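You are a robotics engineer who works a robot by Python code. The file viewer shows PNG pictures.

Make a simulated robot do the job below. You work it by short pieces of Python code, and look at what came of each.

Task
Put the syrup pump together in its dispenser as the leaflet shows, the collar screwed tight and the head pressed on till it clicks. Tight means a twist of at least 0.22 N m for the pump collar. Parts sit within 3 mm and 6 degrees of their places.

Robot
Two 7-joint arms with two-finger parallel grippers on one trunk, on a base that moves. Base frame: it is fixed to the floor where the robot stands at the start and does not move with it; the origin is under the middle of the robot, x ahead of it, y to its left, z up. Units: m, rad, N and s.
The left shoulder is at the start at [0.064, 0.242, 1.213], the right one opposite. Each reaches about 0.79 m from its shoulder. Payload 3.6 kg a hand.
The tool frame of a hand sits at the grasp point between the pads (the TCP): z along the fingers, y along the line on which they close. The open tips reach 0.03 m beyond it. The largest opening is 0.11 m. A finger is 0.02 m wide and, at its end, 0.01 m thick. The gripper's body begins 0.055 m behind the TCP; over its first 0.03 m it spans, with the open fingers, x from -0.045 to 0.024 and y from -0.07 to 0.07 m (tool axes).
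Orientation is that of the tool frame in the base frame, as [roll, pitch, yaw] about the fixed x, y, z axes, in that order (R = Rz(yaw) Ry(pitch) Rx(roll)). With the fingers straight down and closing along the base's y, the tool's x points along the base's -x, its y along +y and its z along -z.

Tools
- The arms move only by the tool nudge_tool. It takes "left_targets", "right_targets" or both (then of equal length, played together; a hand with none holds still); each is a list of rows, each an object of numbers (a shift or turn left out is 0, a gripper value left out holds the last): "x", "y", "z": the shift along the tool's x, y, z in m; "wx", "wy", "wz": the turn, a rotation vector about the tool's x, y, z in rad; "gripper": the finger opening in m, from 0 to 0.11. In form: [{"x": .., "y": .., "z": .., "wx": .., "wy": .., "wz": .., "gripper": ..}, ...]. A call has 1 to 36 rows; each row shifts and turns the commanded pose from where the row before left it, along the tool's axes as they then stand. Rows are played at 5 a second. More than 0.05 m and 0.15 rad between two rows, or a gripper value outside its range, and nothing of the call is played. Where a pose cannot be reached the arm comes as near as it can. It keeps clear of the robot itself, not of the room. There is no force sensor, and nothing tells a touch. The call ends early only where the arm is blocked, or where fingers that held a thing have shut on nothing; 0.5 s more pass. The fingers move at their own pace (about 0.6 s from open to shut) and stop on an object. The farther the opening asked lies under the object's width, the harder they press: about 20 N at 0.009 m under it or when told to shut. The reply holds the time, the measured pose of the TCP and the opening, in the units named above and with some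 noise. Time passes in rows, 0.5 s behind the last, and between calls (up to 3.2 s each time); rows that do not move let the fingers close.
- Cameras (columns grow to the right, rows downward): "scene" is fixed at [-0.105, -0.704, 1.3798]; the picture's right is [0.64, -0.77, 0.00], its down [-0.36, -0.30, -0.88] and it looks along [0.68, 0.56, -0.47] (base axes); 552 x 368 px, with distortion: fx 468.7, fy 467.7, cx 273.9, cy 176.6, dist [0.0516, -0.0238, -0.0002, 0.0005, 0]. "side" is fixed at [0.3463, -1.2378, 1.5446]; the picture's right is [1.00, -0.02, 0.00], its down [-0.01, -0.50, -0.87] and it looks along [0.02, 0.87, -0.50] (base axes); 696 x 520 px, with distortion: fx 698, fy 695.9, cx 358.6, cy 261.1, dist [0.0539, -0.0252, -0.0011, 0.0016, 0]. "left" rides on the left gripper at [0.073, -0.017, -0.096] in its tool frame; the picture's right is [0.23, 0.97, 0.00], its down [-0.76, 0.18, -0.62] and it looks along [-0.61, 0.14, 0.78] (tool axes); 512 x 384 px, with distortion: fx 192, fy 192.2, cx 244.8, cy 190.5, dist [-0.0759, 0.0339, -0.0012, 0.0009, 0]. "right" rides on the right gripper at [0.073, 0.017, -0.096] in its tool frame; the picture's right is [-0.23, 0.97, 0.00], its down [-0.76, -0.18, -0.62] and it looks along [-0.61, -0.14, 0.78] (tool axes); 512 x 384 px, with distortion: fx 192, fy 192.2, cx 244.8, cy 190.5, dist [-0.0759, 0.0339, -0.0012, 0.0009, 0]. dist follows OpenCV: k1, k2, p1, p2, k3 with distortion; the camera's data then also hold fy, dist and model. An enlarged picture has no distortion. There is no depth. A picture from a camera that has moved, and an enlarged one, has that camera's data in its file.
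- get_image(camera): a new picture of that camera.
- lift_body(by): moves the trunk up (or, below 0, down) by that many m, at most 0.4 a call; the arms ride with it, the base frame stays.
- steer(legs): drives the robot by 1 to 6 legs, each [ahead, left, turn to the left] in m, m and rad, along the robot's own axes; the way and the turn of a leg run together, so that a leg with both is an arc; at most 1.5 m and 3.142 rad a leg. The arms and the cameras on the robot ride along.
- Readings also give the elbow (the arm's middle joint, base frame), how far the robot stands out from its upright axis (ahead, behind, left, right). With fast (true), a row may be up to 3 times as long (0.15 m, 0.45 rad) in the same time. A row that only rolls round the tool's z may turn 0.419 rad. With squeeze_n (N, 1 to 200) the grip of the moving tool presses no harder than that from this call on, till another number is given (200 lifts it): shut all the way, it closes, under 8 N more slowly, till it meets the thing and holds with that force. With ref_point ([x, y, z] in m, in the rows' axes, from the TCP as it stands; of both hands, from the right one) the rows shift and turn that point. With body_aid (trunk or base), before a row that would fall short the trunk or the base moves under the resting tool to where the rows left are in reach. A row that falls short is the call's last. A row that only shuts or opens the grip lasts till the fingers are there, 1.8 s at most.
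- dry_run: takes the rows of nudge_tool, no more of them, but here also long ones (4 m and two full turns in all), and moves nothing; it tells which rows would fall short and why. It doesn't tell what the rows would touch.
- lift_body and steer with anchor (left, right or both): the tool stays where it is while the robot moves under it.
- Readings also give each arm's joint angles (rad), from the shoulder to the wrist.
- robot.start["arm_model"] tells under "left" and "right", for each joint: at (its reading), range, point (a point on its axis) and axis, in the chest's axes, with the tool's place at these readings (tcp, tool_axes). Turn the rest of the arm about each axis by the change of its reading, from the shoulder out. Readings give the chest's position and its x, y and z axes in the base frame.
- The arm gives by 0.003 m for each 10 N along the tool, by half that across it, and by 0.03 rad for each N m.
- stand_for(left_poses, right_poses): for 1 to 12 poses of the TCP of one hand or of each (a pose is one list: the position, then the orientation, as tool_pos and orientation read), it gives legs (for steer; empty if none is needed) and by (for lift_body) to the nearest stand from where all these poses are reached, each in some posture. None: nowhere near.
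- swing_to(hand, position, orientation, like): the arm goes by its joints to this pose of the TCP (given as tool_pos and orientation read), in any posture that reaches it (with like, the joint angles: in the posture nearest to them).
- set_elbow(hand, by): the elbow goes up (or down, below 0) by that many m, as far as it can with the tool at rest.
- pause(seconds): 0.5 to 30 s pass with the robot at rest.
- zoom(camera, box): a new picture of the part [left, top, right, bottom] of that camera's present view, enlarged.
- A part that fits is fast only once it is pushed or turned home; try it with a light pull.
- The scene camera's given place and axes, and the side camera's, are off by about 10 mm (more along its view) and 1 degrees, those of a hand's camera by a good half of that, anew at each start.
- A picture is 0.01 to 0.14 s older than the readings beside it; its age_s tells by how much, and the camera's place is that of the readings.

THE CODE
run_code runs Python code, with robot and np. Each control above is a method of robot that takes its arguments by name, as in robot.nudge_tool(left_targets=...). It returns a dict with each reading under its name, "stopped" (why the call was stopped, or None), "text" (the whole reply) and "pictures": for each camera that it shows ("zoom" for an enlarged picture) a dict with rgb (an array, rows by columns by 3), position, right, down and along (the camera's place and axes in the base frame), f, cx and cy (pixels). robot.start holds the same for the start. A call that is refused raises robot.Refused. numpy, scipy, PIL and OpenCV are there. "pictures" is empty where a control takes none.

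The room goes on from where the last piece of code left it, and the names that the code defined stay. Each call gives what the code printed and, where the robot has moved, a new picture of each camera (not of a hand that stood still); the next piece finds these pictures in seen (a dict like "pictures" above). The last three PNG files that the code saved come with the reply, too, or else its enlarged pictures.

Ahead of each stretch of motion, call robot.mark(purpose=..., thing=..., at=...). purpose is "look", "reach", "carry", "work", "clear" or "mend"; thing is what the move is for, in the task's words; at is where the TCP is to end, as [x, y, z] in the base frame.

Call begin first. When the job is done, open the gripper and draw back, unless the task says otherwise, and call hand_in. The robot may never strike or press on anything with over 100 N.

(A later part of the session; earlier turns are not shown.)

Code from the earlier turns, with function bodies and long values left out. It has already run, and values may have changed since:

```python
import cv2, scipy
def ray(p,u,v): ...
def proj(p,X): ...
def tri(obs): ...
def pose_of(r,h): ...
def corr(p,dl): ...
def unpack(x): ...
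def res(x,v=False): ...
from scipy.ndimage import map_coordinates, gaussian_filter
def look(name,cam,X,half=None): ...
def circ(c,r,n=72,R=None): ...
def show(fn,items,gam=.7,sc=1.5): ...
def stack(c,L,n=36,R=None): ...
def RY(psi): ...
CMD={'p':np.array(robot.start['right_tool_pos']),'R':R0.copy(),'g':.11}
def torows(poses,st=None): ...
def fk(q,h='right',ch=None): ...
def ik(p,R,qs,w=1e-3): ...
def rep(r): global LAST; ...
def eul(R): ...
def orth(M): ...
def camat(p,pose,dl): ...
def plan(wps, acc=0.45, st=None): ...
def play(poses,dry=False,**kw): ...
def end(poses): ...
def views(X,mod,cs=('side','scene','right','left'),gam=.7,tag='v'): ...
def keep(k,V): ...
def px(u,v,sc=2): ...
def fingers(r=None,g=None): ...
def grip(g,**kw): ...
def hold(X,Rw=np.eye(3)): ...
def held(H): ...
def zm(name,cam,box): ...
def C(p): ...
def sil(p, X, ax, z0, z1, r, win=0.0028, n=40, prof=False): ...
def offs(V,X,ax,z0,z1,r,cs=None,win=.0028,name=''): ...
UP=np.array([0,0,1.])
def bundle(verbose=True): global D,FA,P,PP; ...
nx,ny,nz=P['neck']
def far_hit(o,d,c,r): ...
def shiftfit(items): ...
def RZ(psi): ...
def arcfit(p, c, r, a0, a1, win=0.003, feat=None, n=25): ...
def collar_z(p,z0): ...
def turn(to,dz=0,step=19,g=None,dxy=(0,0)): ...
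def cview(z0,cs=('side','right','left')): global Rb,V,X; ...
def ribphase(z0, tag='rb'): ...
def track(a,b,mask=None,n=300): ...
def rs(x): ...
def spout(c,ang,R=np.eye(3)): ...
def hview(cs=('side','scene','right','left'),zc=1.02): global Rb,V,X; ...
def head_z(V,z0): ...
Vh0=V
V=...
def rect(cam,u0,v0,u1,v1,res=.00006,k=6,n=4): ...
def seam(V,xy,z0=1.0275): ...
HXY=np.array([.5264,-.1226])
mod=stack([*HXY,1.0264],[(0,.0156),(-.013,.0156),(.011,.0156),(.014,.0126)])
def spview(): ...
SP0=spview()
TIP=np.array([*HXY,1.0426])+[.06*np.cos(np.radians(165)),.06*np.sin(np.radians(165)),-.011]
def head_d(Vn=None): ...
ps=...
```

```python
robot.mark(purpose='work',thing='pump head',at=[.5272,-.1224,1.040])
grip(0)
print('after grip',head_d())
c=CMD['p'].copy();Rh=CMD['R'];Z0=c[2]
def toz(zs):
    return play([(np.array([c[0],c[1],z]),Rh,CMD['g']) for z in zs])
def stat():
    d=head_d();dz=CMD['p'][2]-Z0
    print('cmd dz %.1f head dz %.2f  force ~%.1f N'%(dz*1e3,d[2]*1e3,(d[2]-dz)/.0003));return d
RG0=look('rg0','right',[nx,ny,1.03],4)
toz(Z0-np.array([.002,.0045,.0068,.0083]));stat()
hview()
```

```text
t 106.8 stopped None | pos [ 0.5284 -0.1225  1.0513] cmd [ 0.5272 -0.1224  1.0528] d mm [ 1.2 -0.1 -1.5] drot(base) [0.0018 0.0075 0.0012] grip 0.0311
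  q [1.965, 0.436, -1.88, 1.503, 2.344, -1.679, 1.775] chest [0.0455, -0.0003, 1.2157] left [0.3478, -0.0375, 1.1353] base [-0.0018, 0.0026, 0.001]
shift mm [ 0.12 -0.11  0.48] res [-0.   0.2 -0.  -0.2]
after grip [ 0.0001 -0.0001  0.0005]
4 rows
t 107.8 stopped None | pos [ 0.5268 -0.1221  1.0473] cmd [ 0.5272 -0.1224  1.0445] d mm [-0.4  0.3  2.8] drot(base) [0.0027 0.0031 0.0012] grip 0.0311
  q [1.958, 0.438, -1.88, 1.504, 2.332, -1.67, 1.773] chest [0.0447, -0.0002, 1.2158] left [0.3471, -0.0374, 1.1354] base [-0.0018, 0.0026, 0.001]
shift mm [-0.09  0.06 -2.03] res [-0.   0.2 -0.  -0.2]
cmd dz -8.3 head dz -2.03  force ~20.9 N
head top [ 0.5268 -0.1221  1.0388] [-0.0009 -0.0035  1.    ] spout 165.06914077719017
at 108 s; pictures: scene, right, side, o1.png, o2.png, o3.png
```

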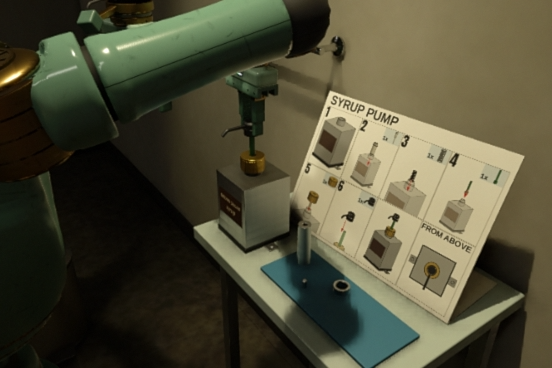

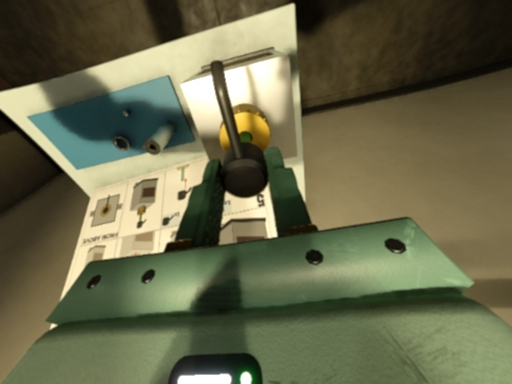

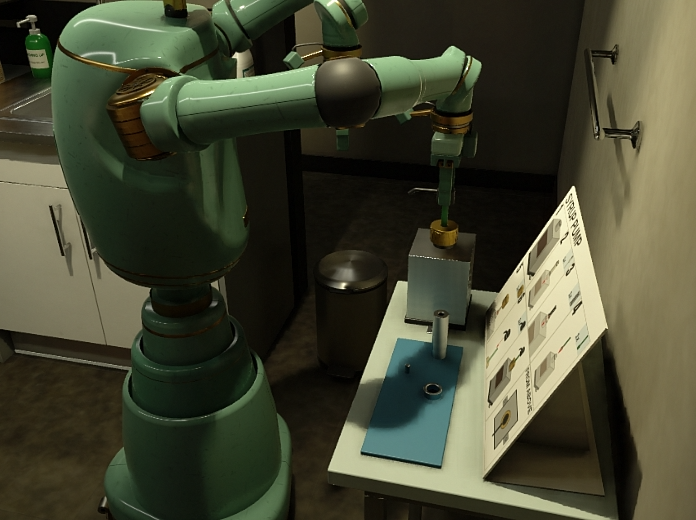

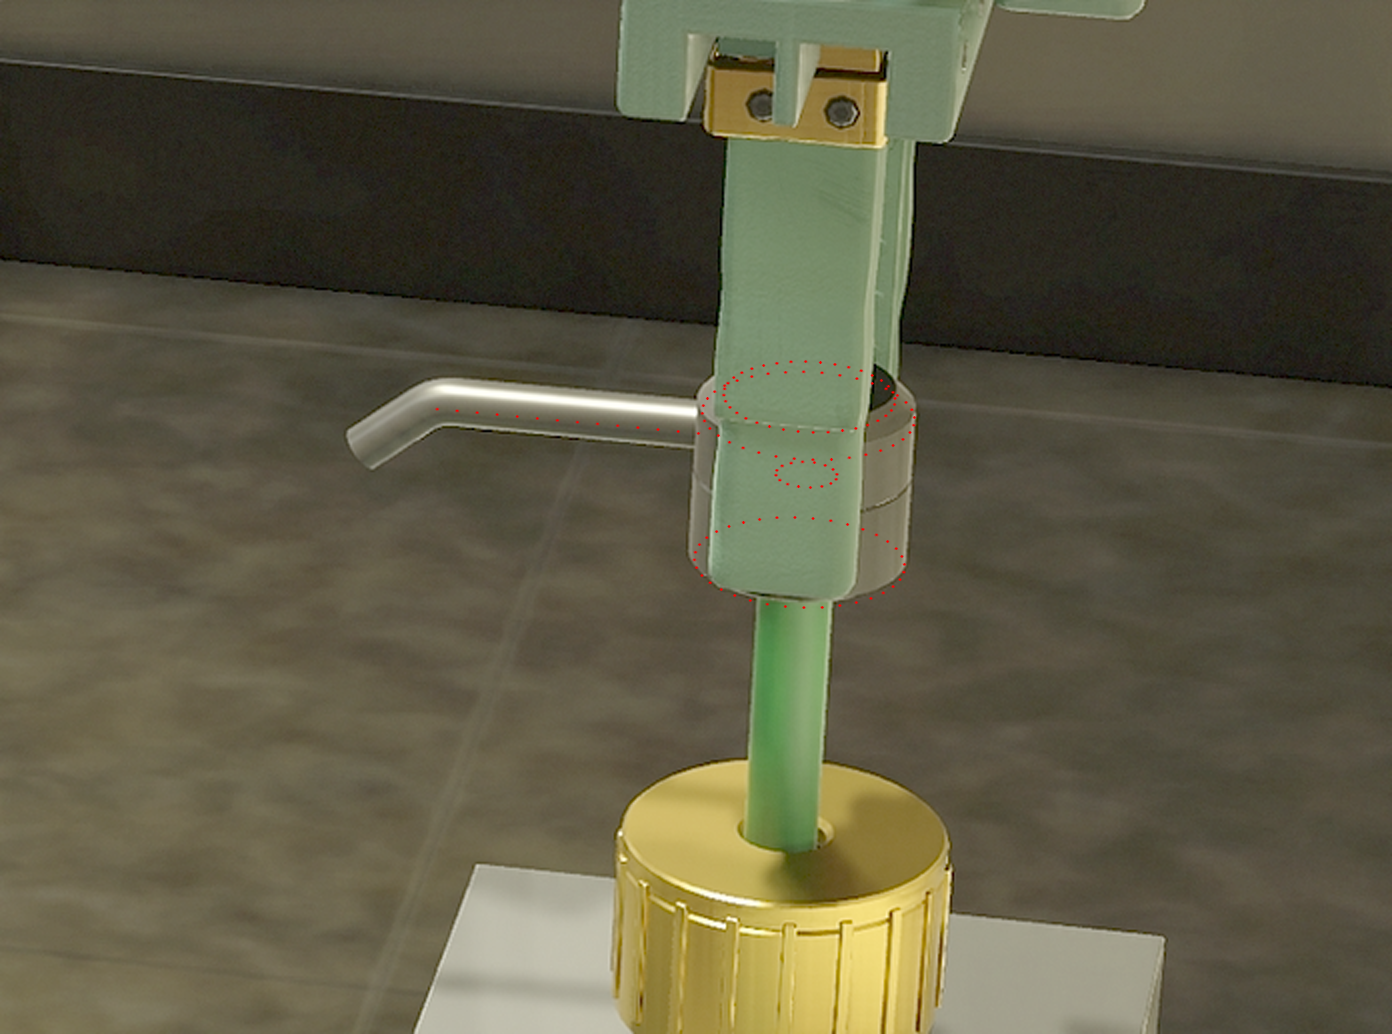

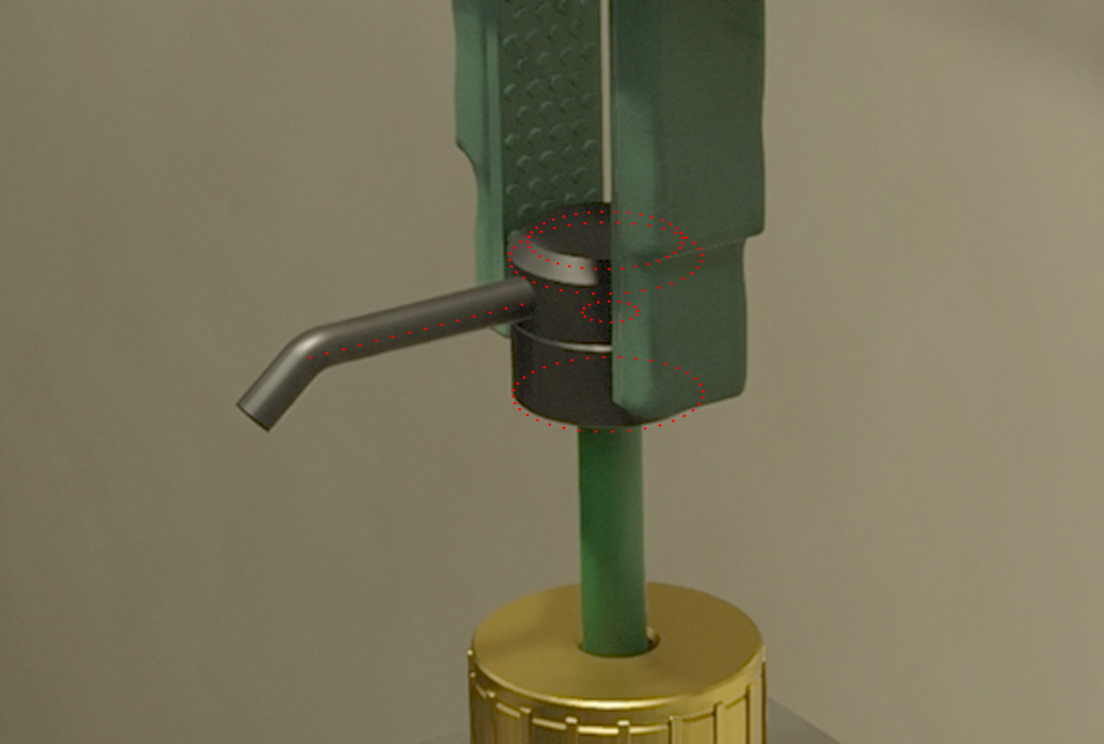

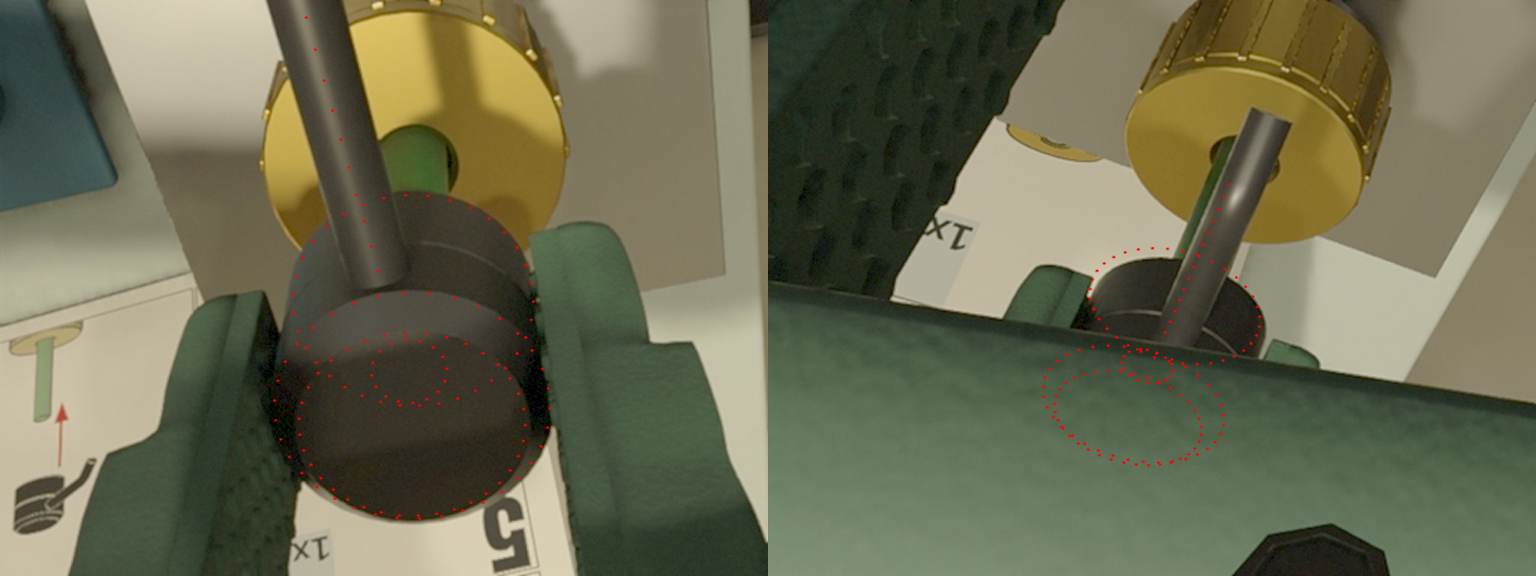

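```python
toz(Z0-np.array([.0098,.0113,.0128]));stat()
hview()
```

```text
3 rows
t 108.6 stopped None | pos [ 0.5265 -0.1216  1.0469] cmd [ 0.5272 -0.1224  1.04  ] d mm [-0.7  0.8  6.9] drot(base) [ 0.0016 -0.0008  0.0012] grip 0.0311
  q [1.957, 0.438, -1.878, 1.504, 2.325, -1.667, 1.773] chest [0.044, -0.0008, 1.215] left [0.3446, -0.0373, 1.1345] base [-0.0018, 0.0026, 0.001]
shift mm [-0.17  0.35 -3.07] res [ 0. -0.  0.  0.]
cmd dz -12.8 head dz -3.07  force ~32.4 N
head top [ 0.5265 -0.1216  1.0384] [-0.0048 -0.0024  1.    ] spout 165.06914077719017
at 109 s; pictures: scene, side, o1.png, o2.png, o3.png
```

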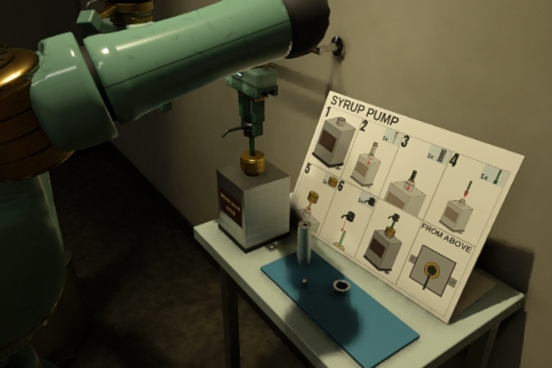

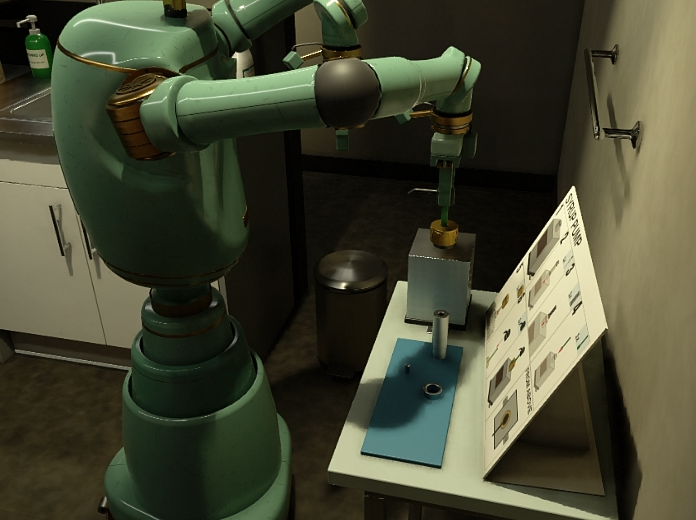

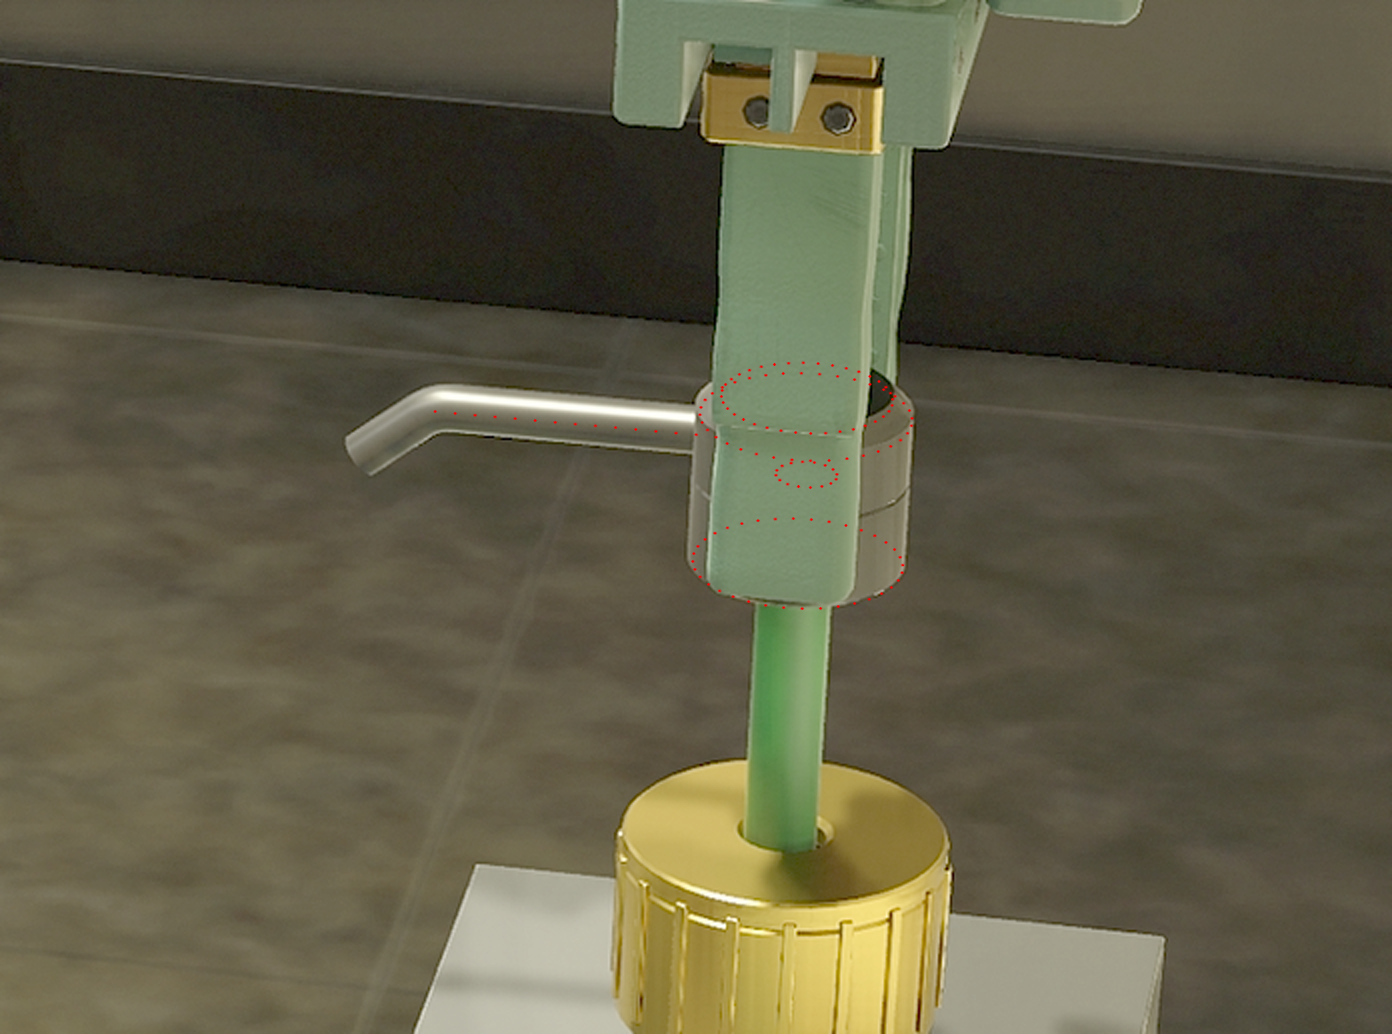

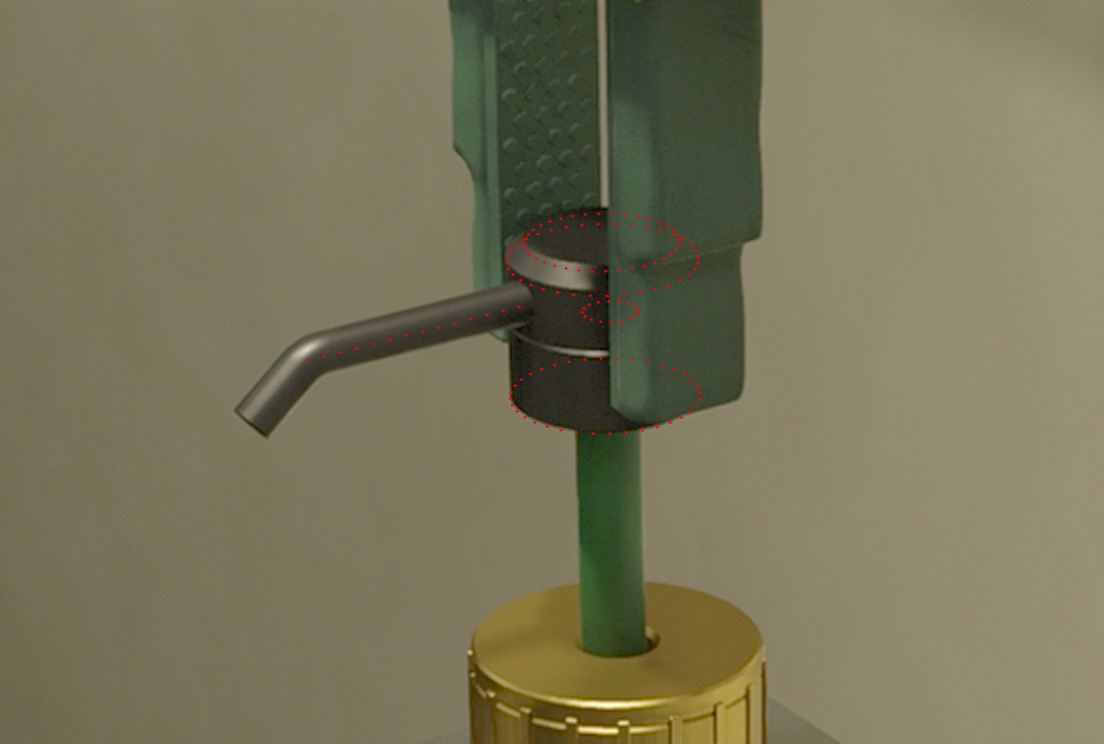

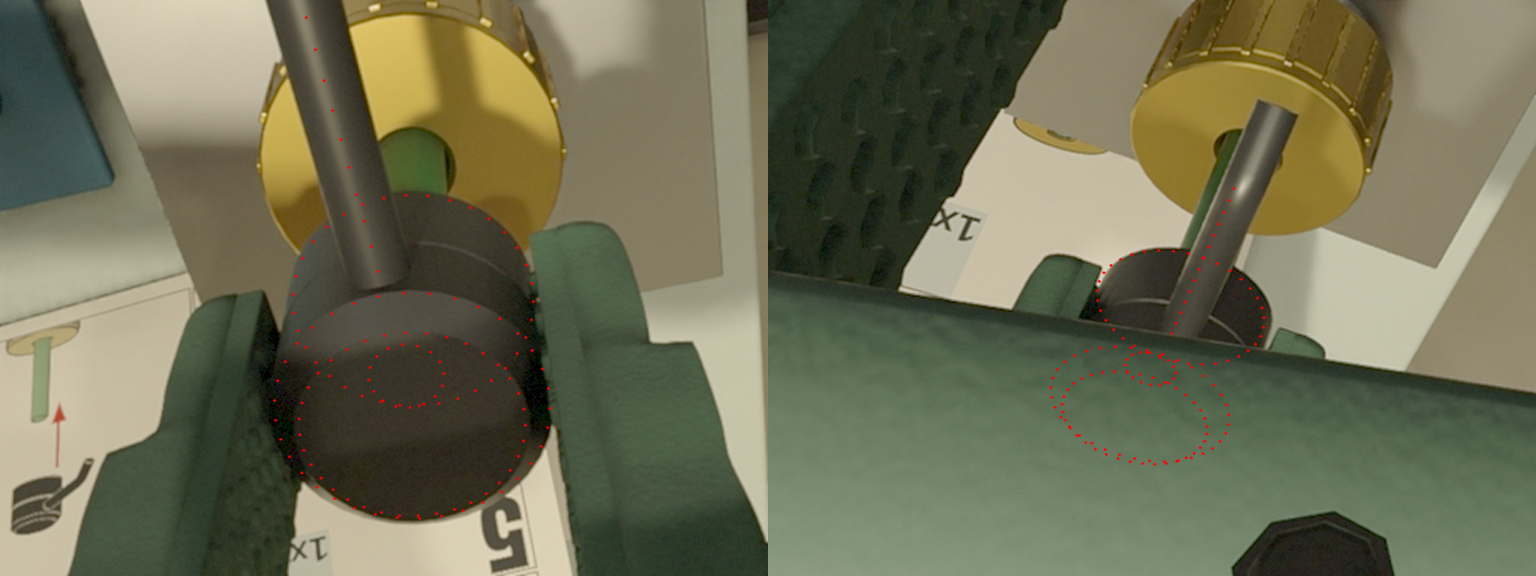

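```python
def avgview(n=10):
    out={}
    for cm in('side','scene'):
        p=look('av'+cm,cm,[nx-.015,ny,1.02]);acc=p['rgb'].astype(float)
        for i in range(n-1): acc=acc+look('av'+cm,cm,[nx-.015,ny,1.02])['rgb']
        q=dict(p);q['rgb']=acc/n;out[cm]=q
    return out
AV32=avgview(10)
def unwrap(p,xy=(.5264,-.1226),z0=.972,z1=1.026,r=.0055,dz=.0001):
    q=C(p);az=np.arctan2(*(q['position']-np.array([*xy,1]))[1::-1]);zs=np.arange(z1,z0,-dz);an=np.radians(np.linspace(-65,65,110))
    A,Zz=np.meshgrid(an,zs);P=np.stack([xy[0]+r*np.cos(az+A),xy[1]+r*np.sin(az+A),Zz],-1).reshape(-1,3);uv=proj(q,P)
    f=p['rgb'].astype(float).sum(2);return map_coordinates(f,[uv[:,1],uv[:,0]],order=1).reshape(A.shape)
def hp(u):
    l=np.log(u+10);g=scipy.ndimage.gaussian_filter;return g(l,3)-g(l,(30,3))
ims=[]
for cm in('side','scene'):
    for W in (Vh0,SP0,AV32):
        ims.append(np.clip(128+hp(unwrap(W[cm]))*3500,0,255));ims.append(np.zeros((ims[-1].shape[0],6)))
from PIL import Image
Image.fromarray(np.hstack(ims).astype(np.uint8)).resize((1392,1080)).save('o1.png')
Image.fromarray((255*(AV32['side']['rgb']/255)**.5).astype(np.uint8)).crop((300,260,500,460)).resize((1000,1000),Image.BICUBIC).save('o2.png')
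Image.fromarray((255*(Vh0['side']['rgb']/255)**.5).astype(np.uint8)).resize((1392,1040),Image.BICUBIC).save('o3.png')
```

```text
at 109 s; pictures: o1.png, o2.png, o3.png
```

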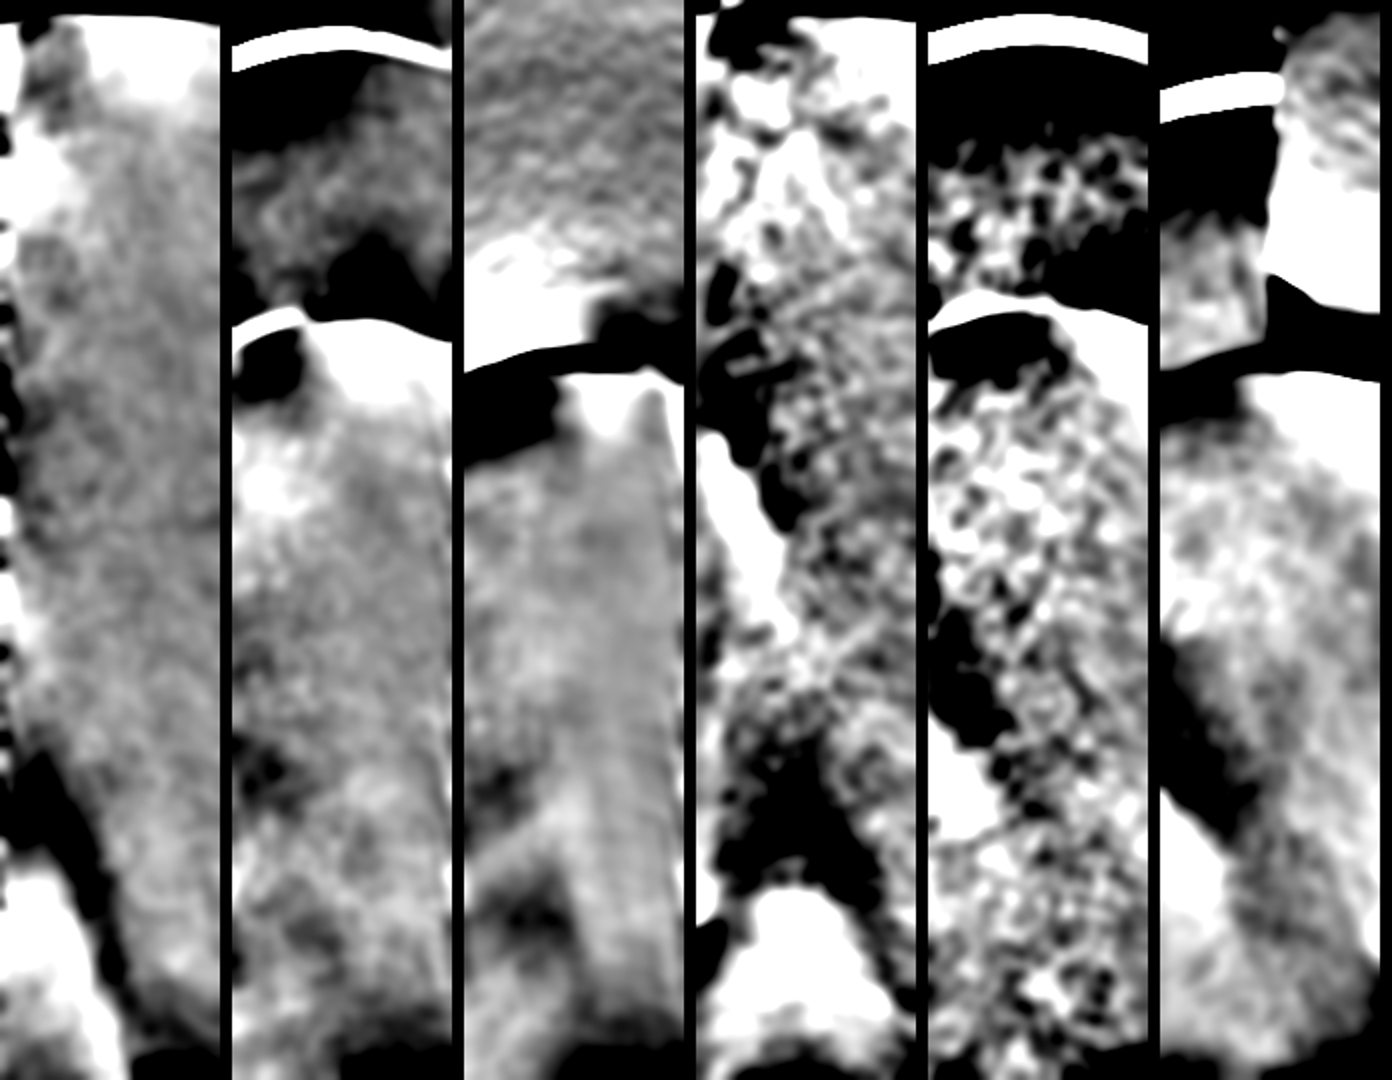

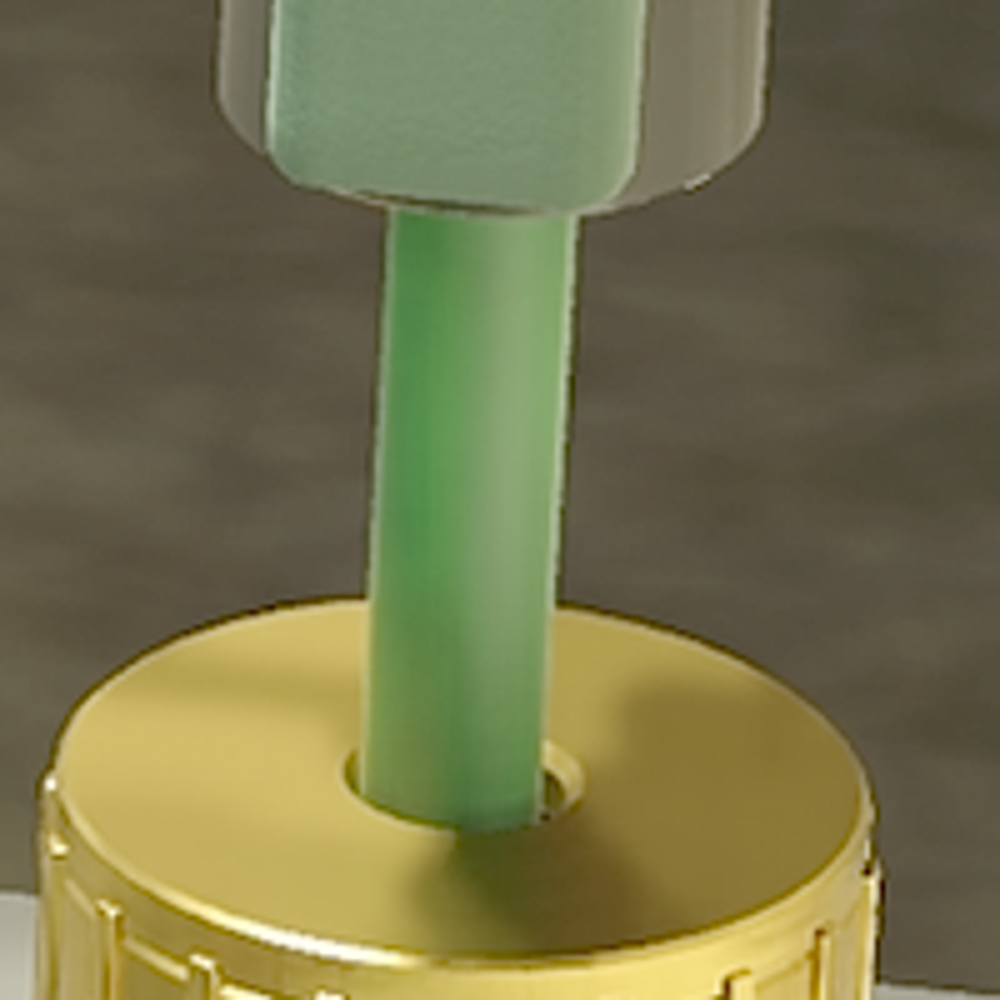

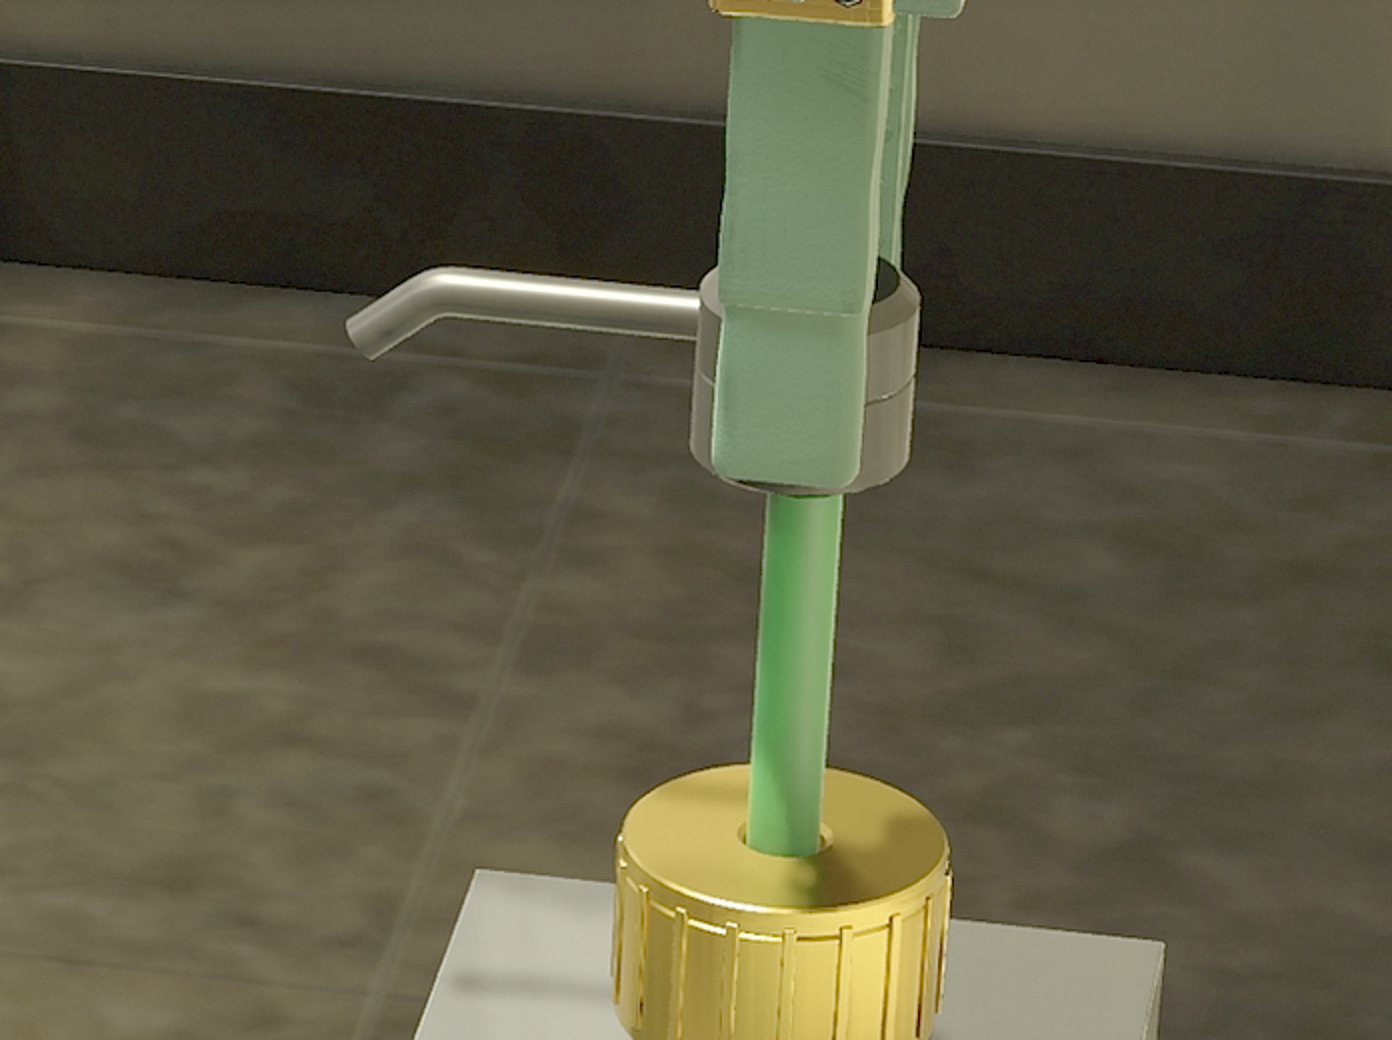

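```python
def collar_d(Vn):
    it=[];X0=np.array([nx,ny,.955])
    for cm in('side','scene'):
        u,v=proj(C(SP0[cm]),np.array([nx,ny,.9677]))[0].round().astype(int);g=lambda p:cv2.resize(cv2.GaussianBlur(np.sqrt(p['rgb'].astype(np.float32).sum(2)),(0,0),.8)-cv2.GaussianBlur(np.sqrt(p['rgb'].astype(np.float32).sum(2)),(0,0),3),None,fx=4,fy=4,interpolation=cv2.INTER_CUBIC)
        a,b=g(SP0[cm]),g(Vn[cm]);T=a[4*(v-38):4*(v+36),4*(u-88):4*(u+88)];S_=b[4*(v-44):4*(v+42),4*(u-94):4*(u+94)]
        _,sc,_,loc=cv2.minMaxLoc(cv2.matchTemplate(S_,T,cv2.TM_CCOEFF_NORMED));print(' collar',cm,round(sc,2),loc[0]/4-6,loc[1]/4-6)
collar_d(AV32)
toz(Z0-np.array([.0105,.007,.0037]));stat()
hview()
```

```text
collar side 0.93 0.0 0.0
 collar scene 0.97 0.0 0.0
3 rows
t 109.5 stopped None | pos [ 0.5263 -0.1219  1.0471] cmd [ 0.5272 -0.1224  1.0491] d mm [-0.9  0.5 -2. ] drot(base) [0.0015 0.0065 0.0032] grip 0.0311
  q [1.96, 0.436, -1.88, 1.508, 2.334, -1.672, 1.777] chest [0.046, -0.0002, 1.2147] left [0.3469, -0.0377, 1.1353] base [-0.0018, 0.0026, 0.001]
shift mm [-0.12  0.15 -2.72] res [ 0.  -0.1  0.   0.1]
cmd dz -3.7 head dz -2.72  force ~3.3 N
head top [ 0.5263 -0.1219  1.0386] [ 0.0025 -0.0023  1.    ] spout 165.18373233621634
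at 109 s; pictures: scene, side, o1.png, o2.png, o3.png
```

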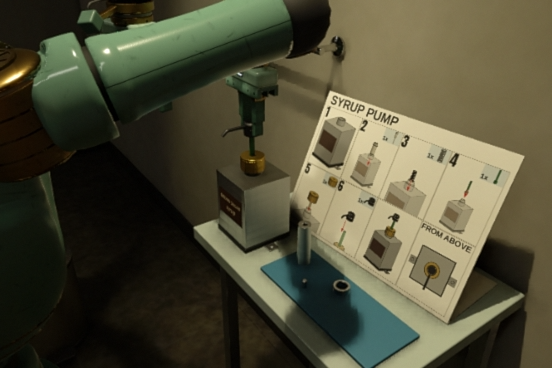

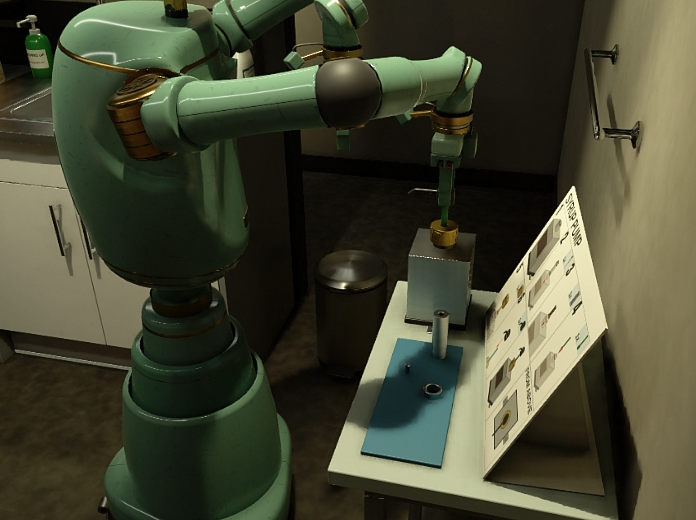

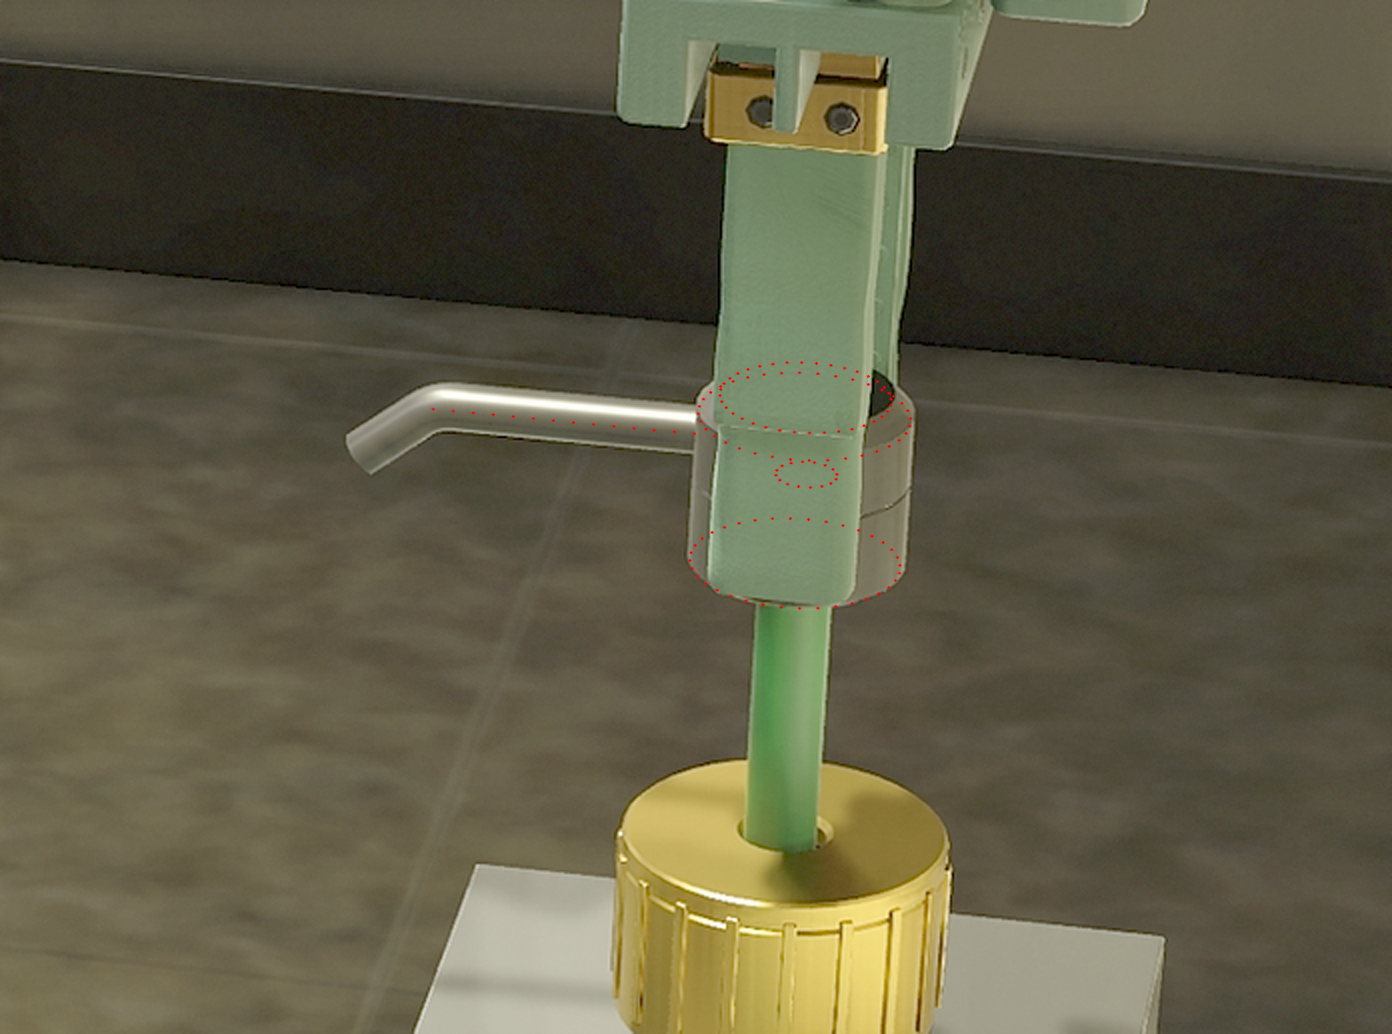

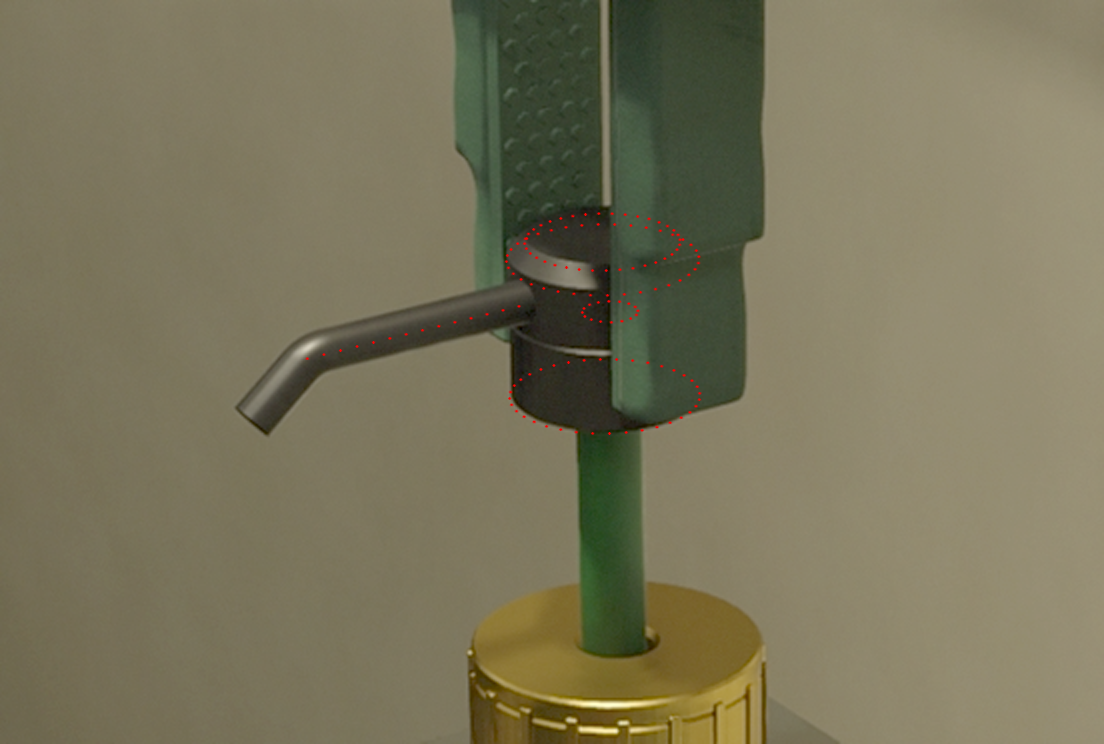

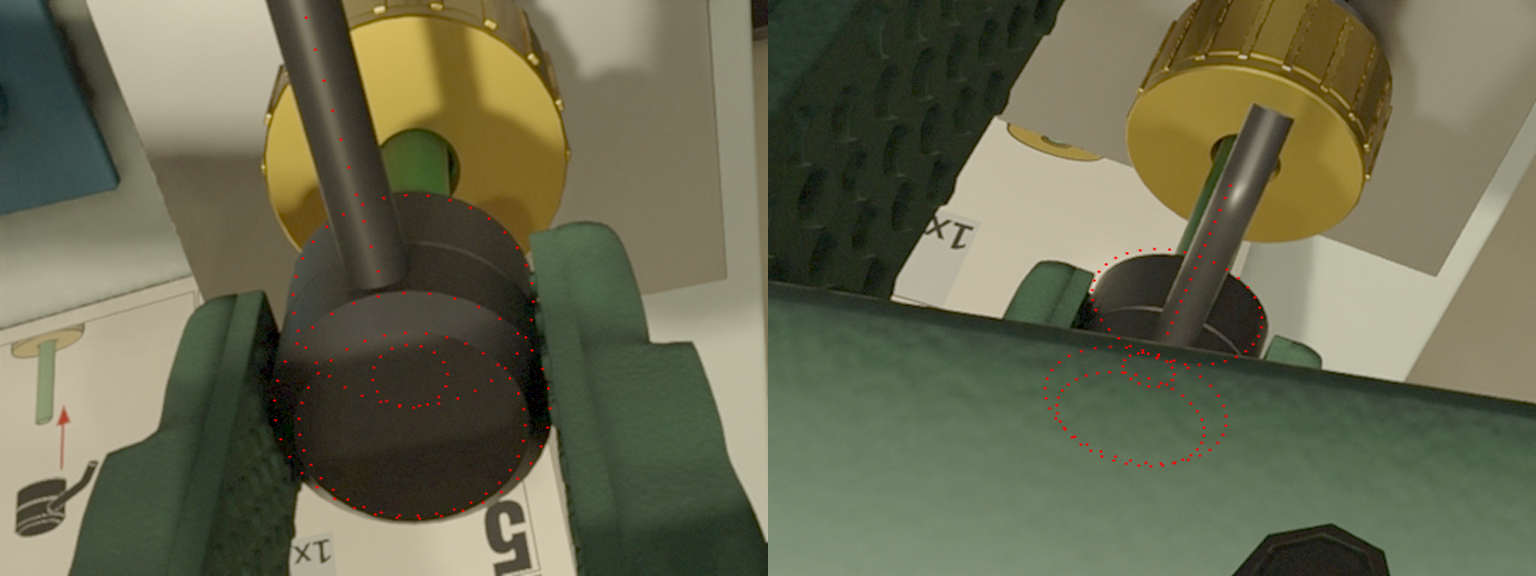

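```python
robot.mark(purpose='work',thing='pump head (light pull to check)',at=[c[0],c[1],Z0+.0045])
toz(Z0+np.array([-.0015,.0015,.0035,.0045]));stat()
hview()
```

```text
4 rows
t 110.5 stopped None | pos [ 0.5273 -0.1228  1.053 ] cmd [ 0.5272 -0.1224  1.0573] d mm [ 0.1 -0.4 -4.3] drot(base) [0.0023 0.0094 0.0022] grip 0.0311
  q [1.97, 0.438, -1.878, 1.504, 2.351, -1.684, 1.775] chest [0.0464, -0.0002, 1.2147] left [0.3473, -0.0377, 1.1353] base [-0.0018, 0.0026, 0.001]
shift mm [-0.03 -1.09  2.71] res [ 0.  -0.1  0.   0.1]
cmd dz 4.5 head dz 2.71  force ~-6.0 N
head top [ 0.5273 -0.1228  1.0445] [ 0.0054 -0.0031  1.    ] spout 165.12643655670325
at 110 s; pictures: scene, right, side, o1.png, o2.png, o3.png
```

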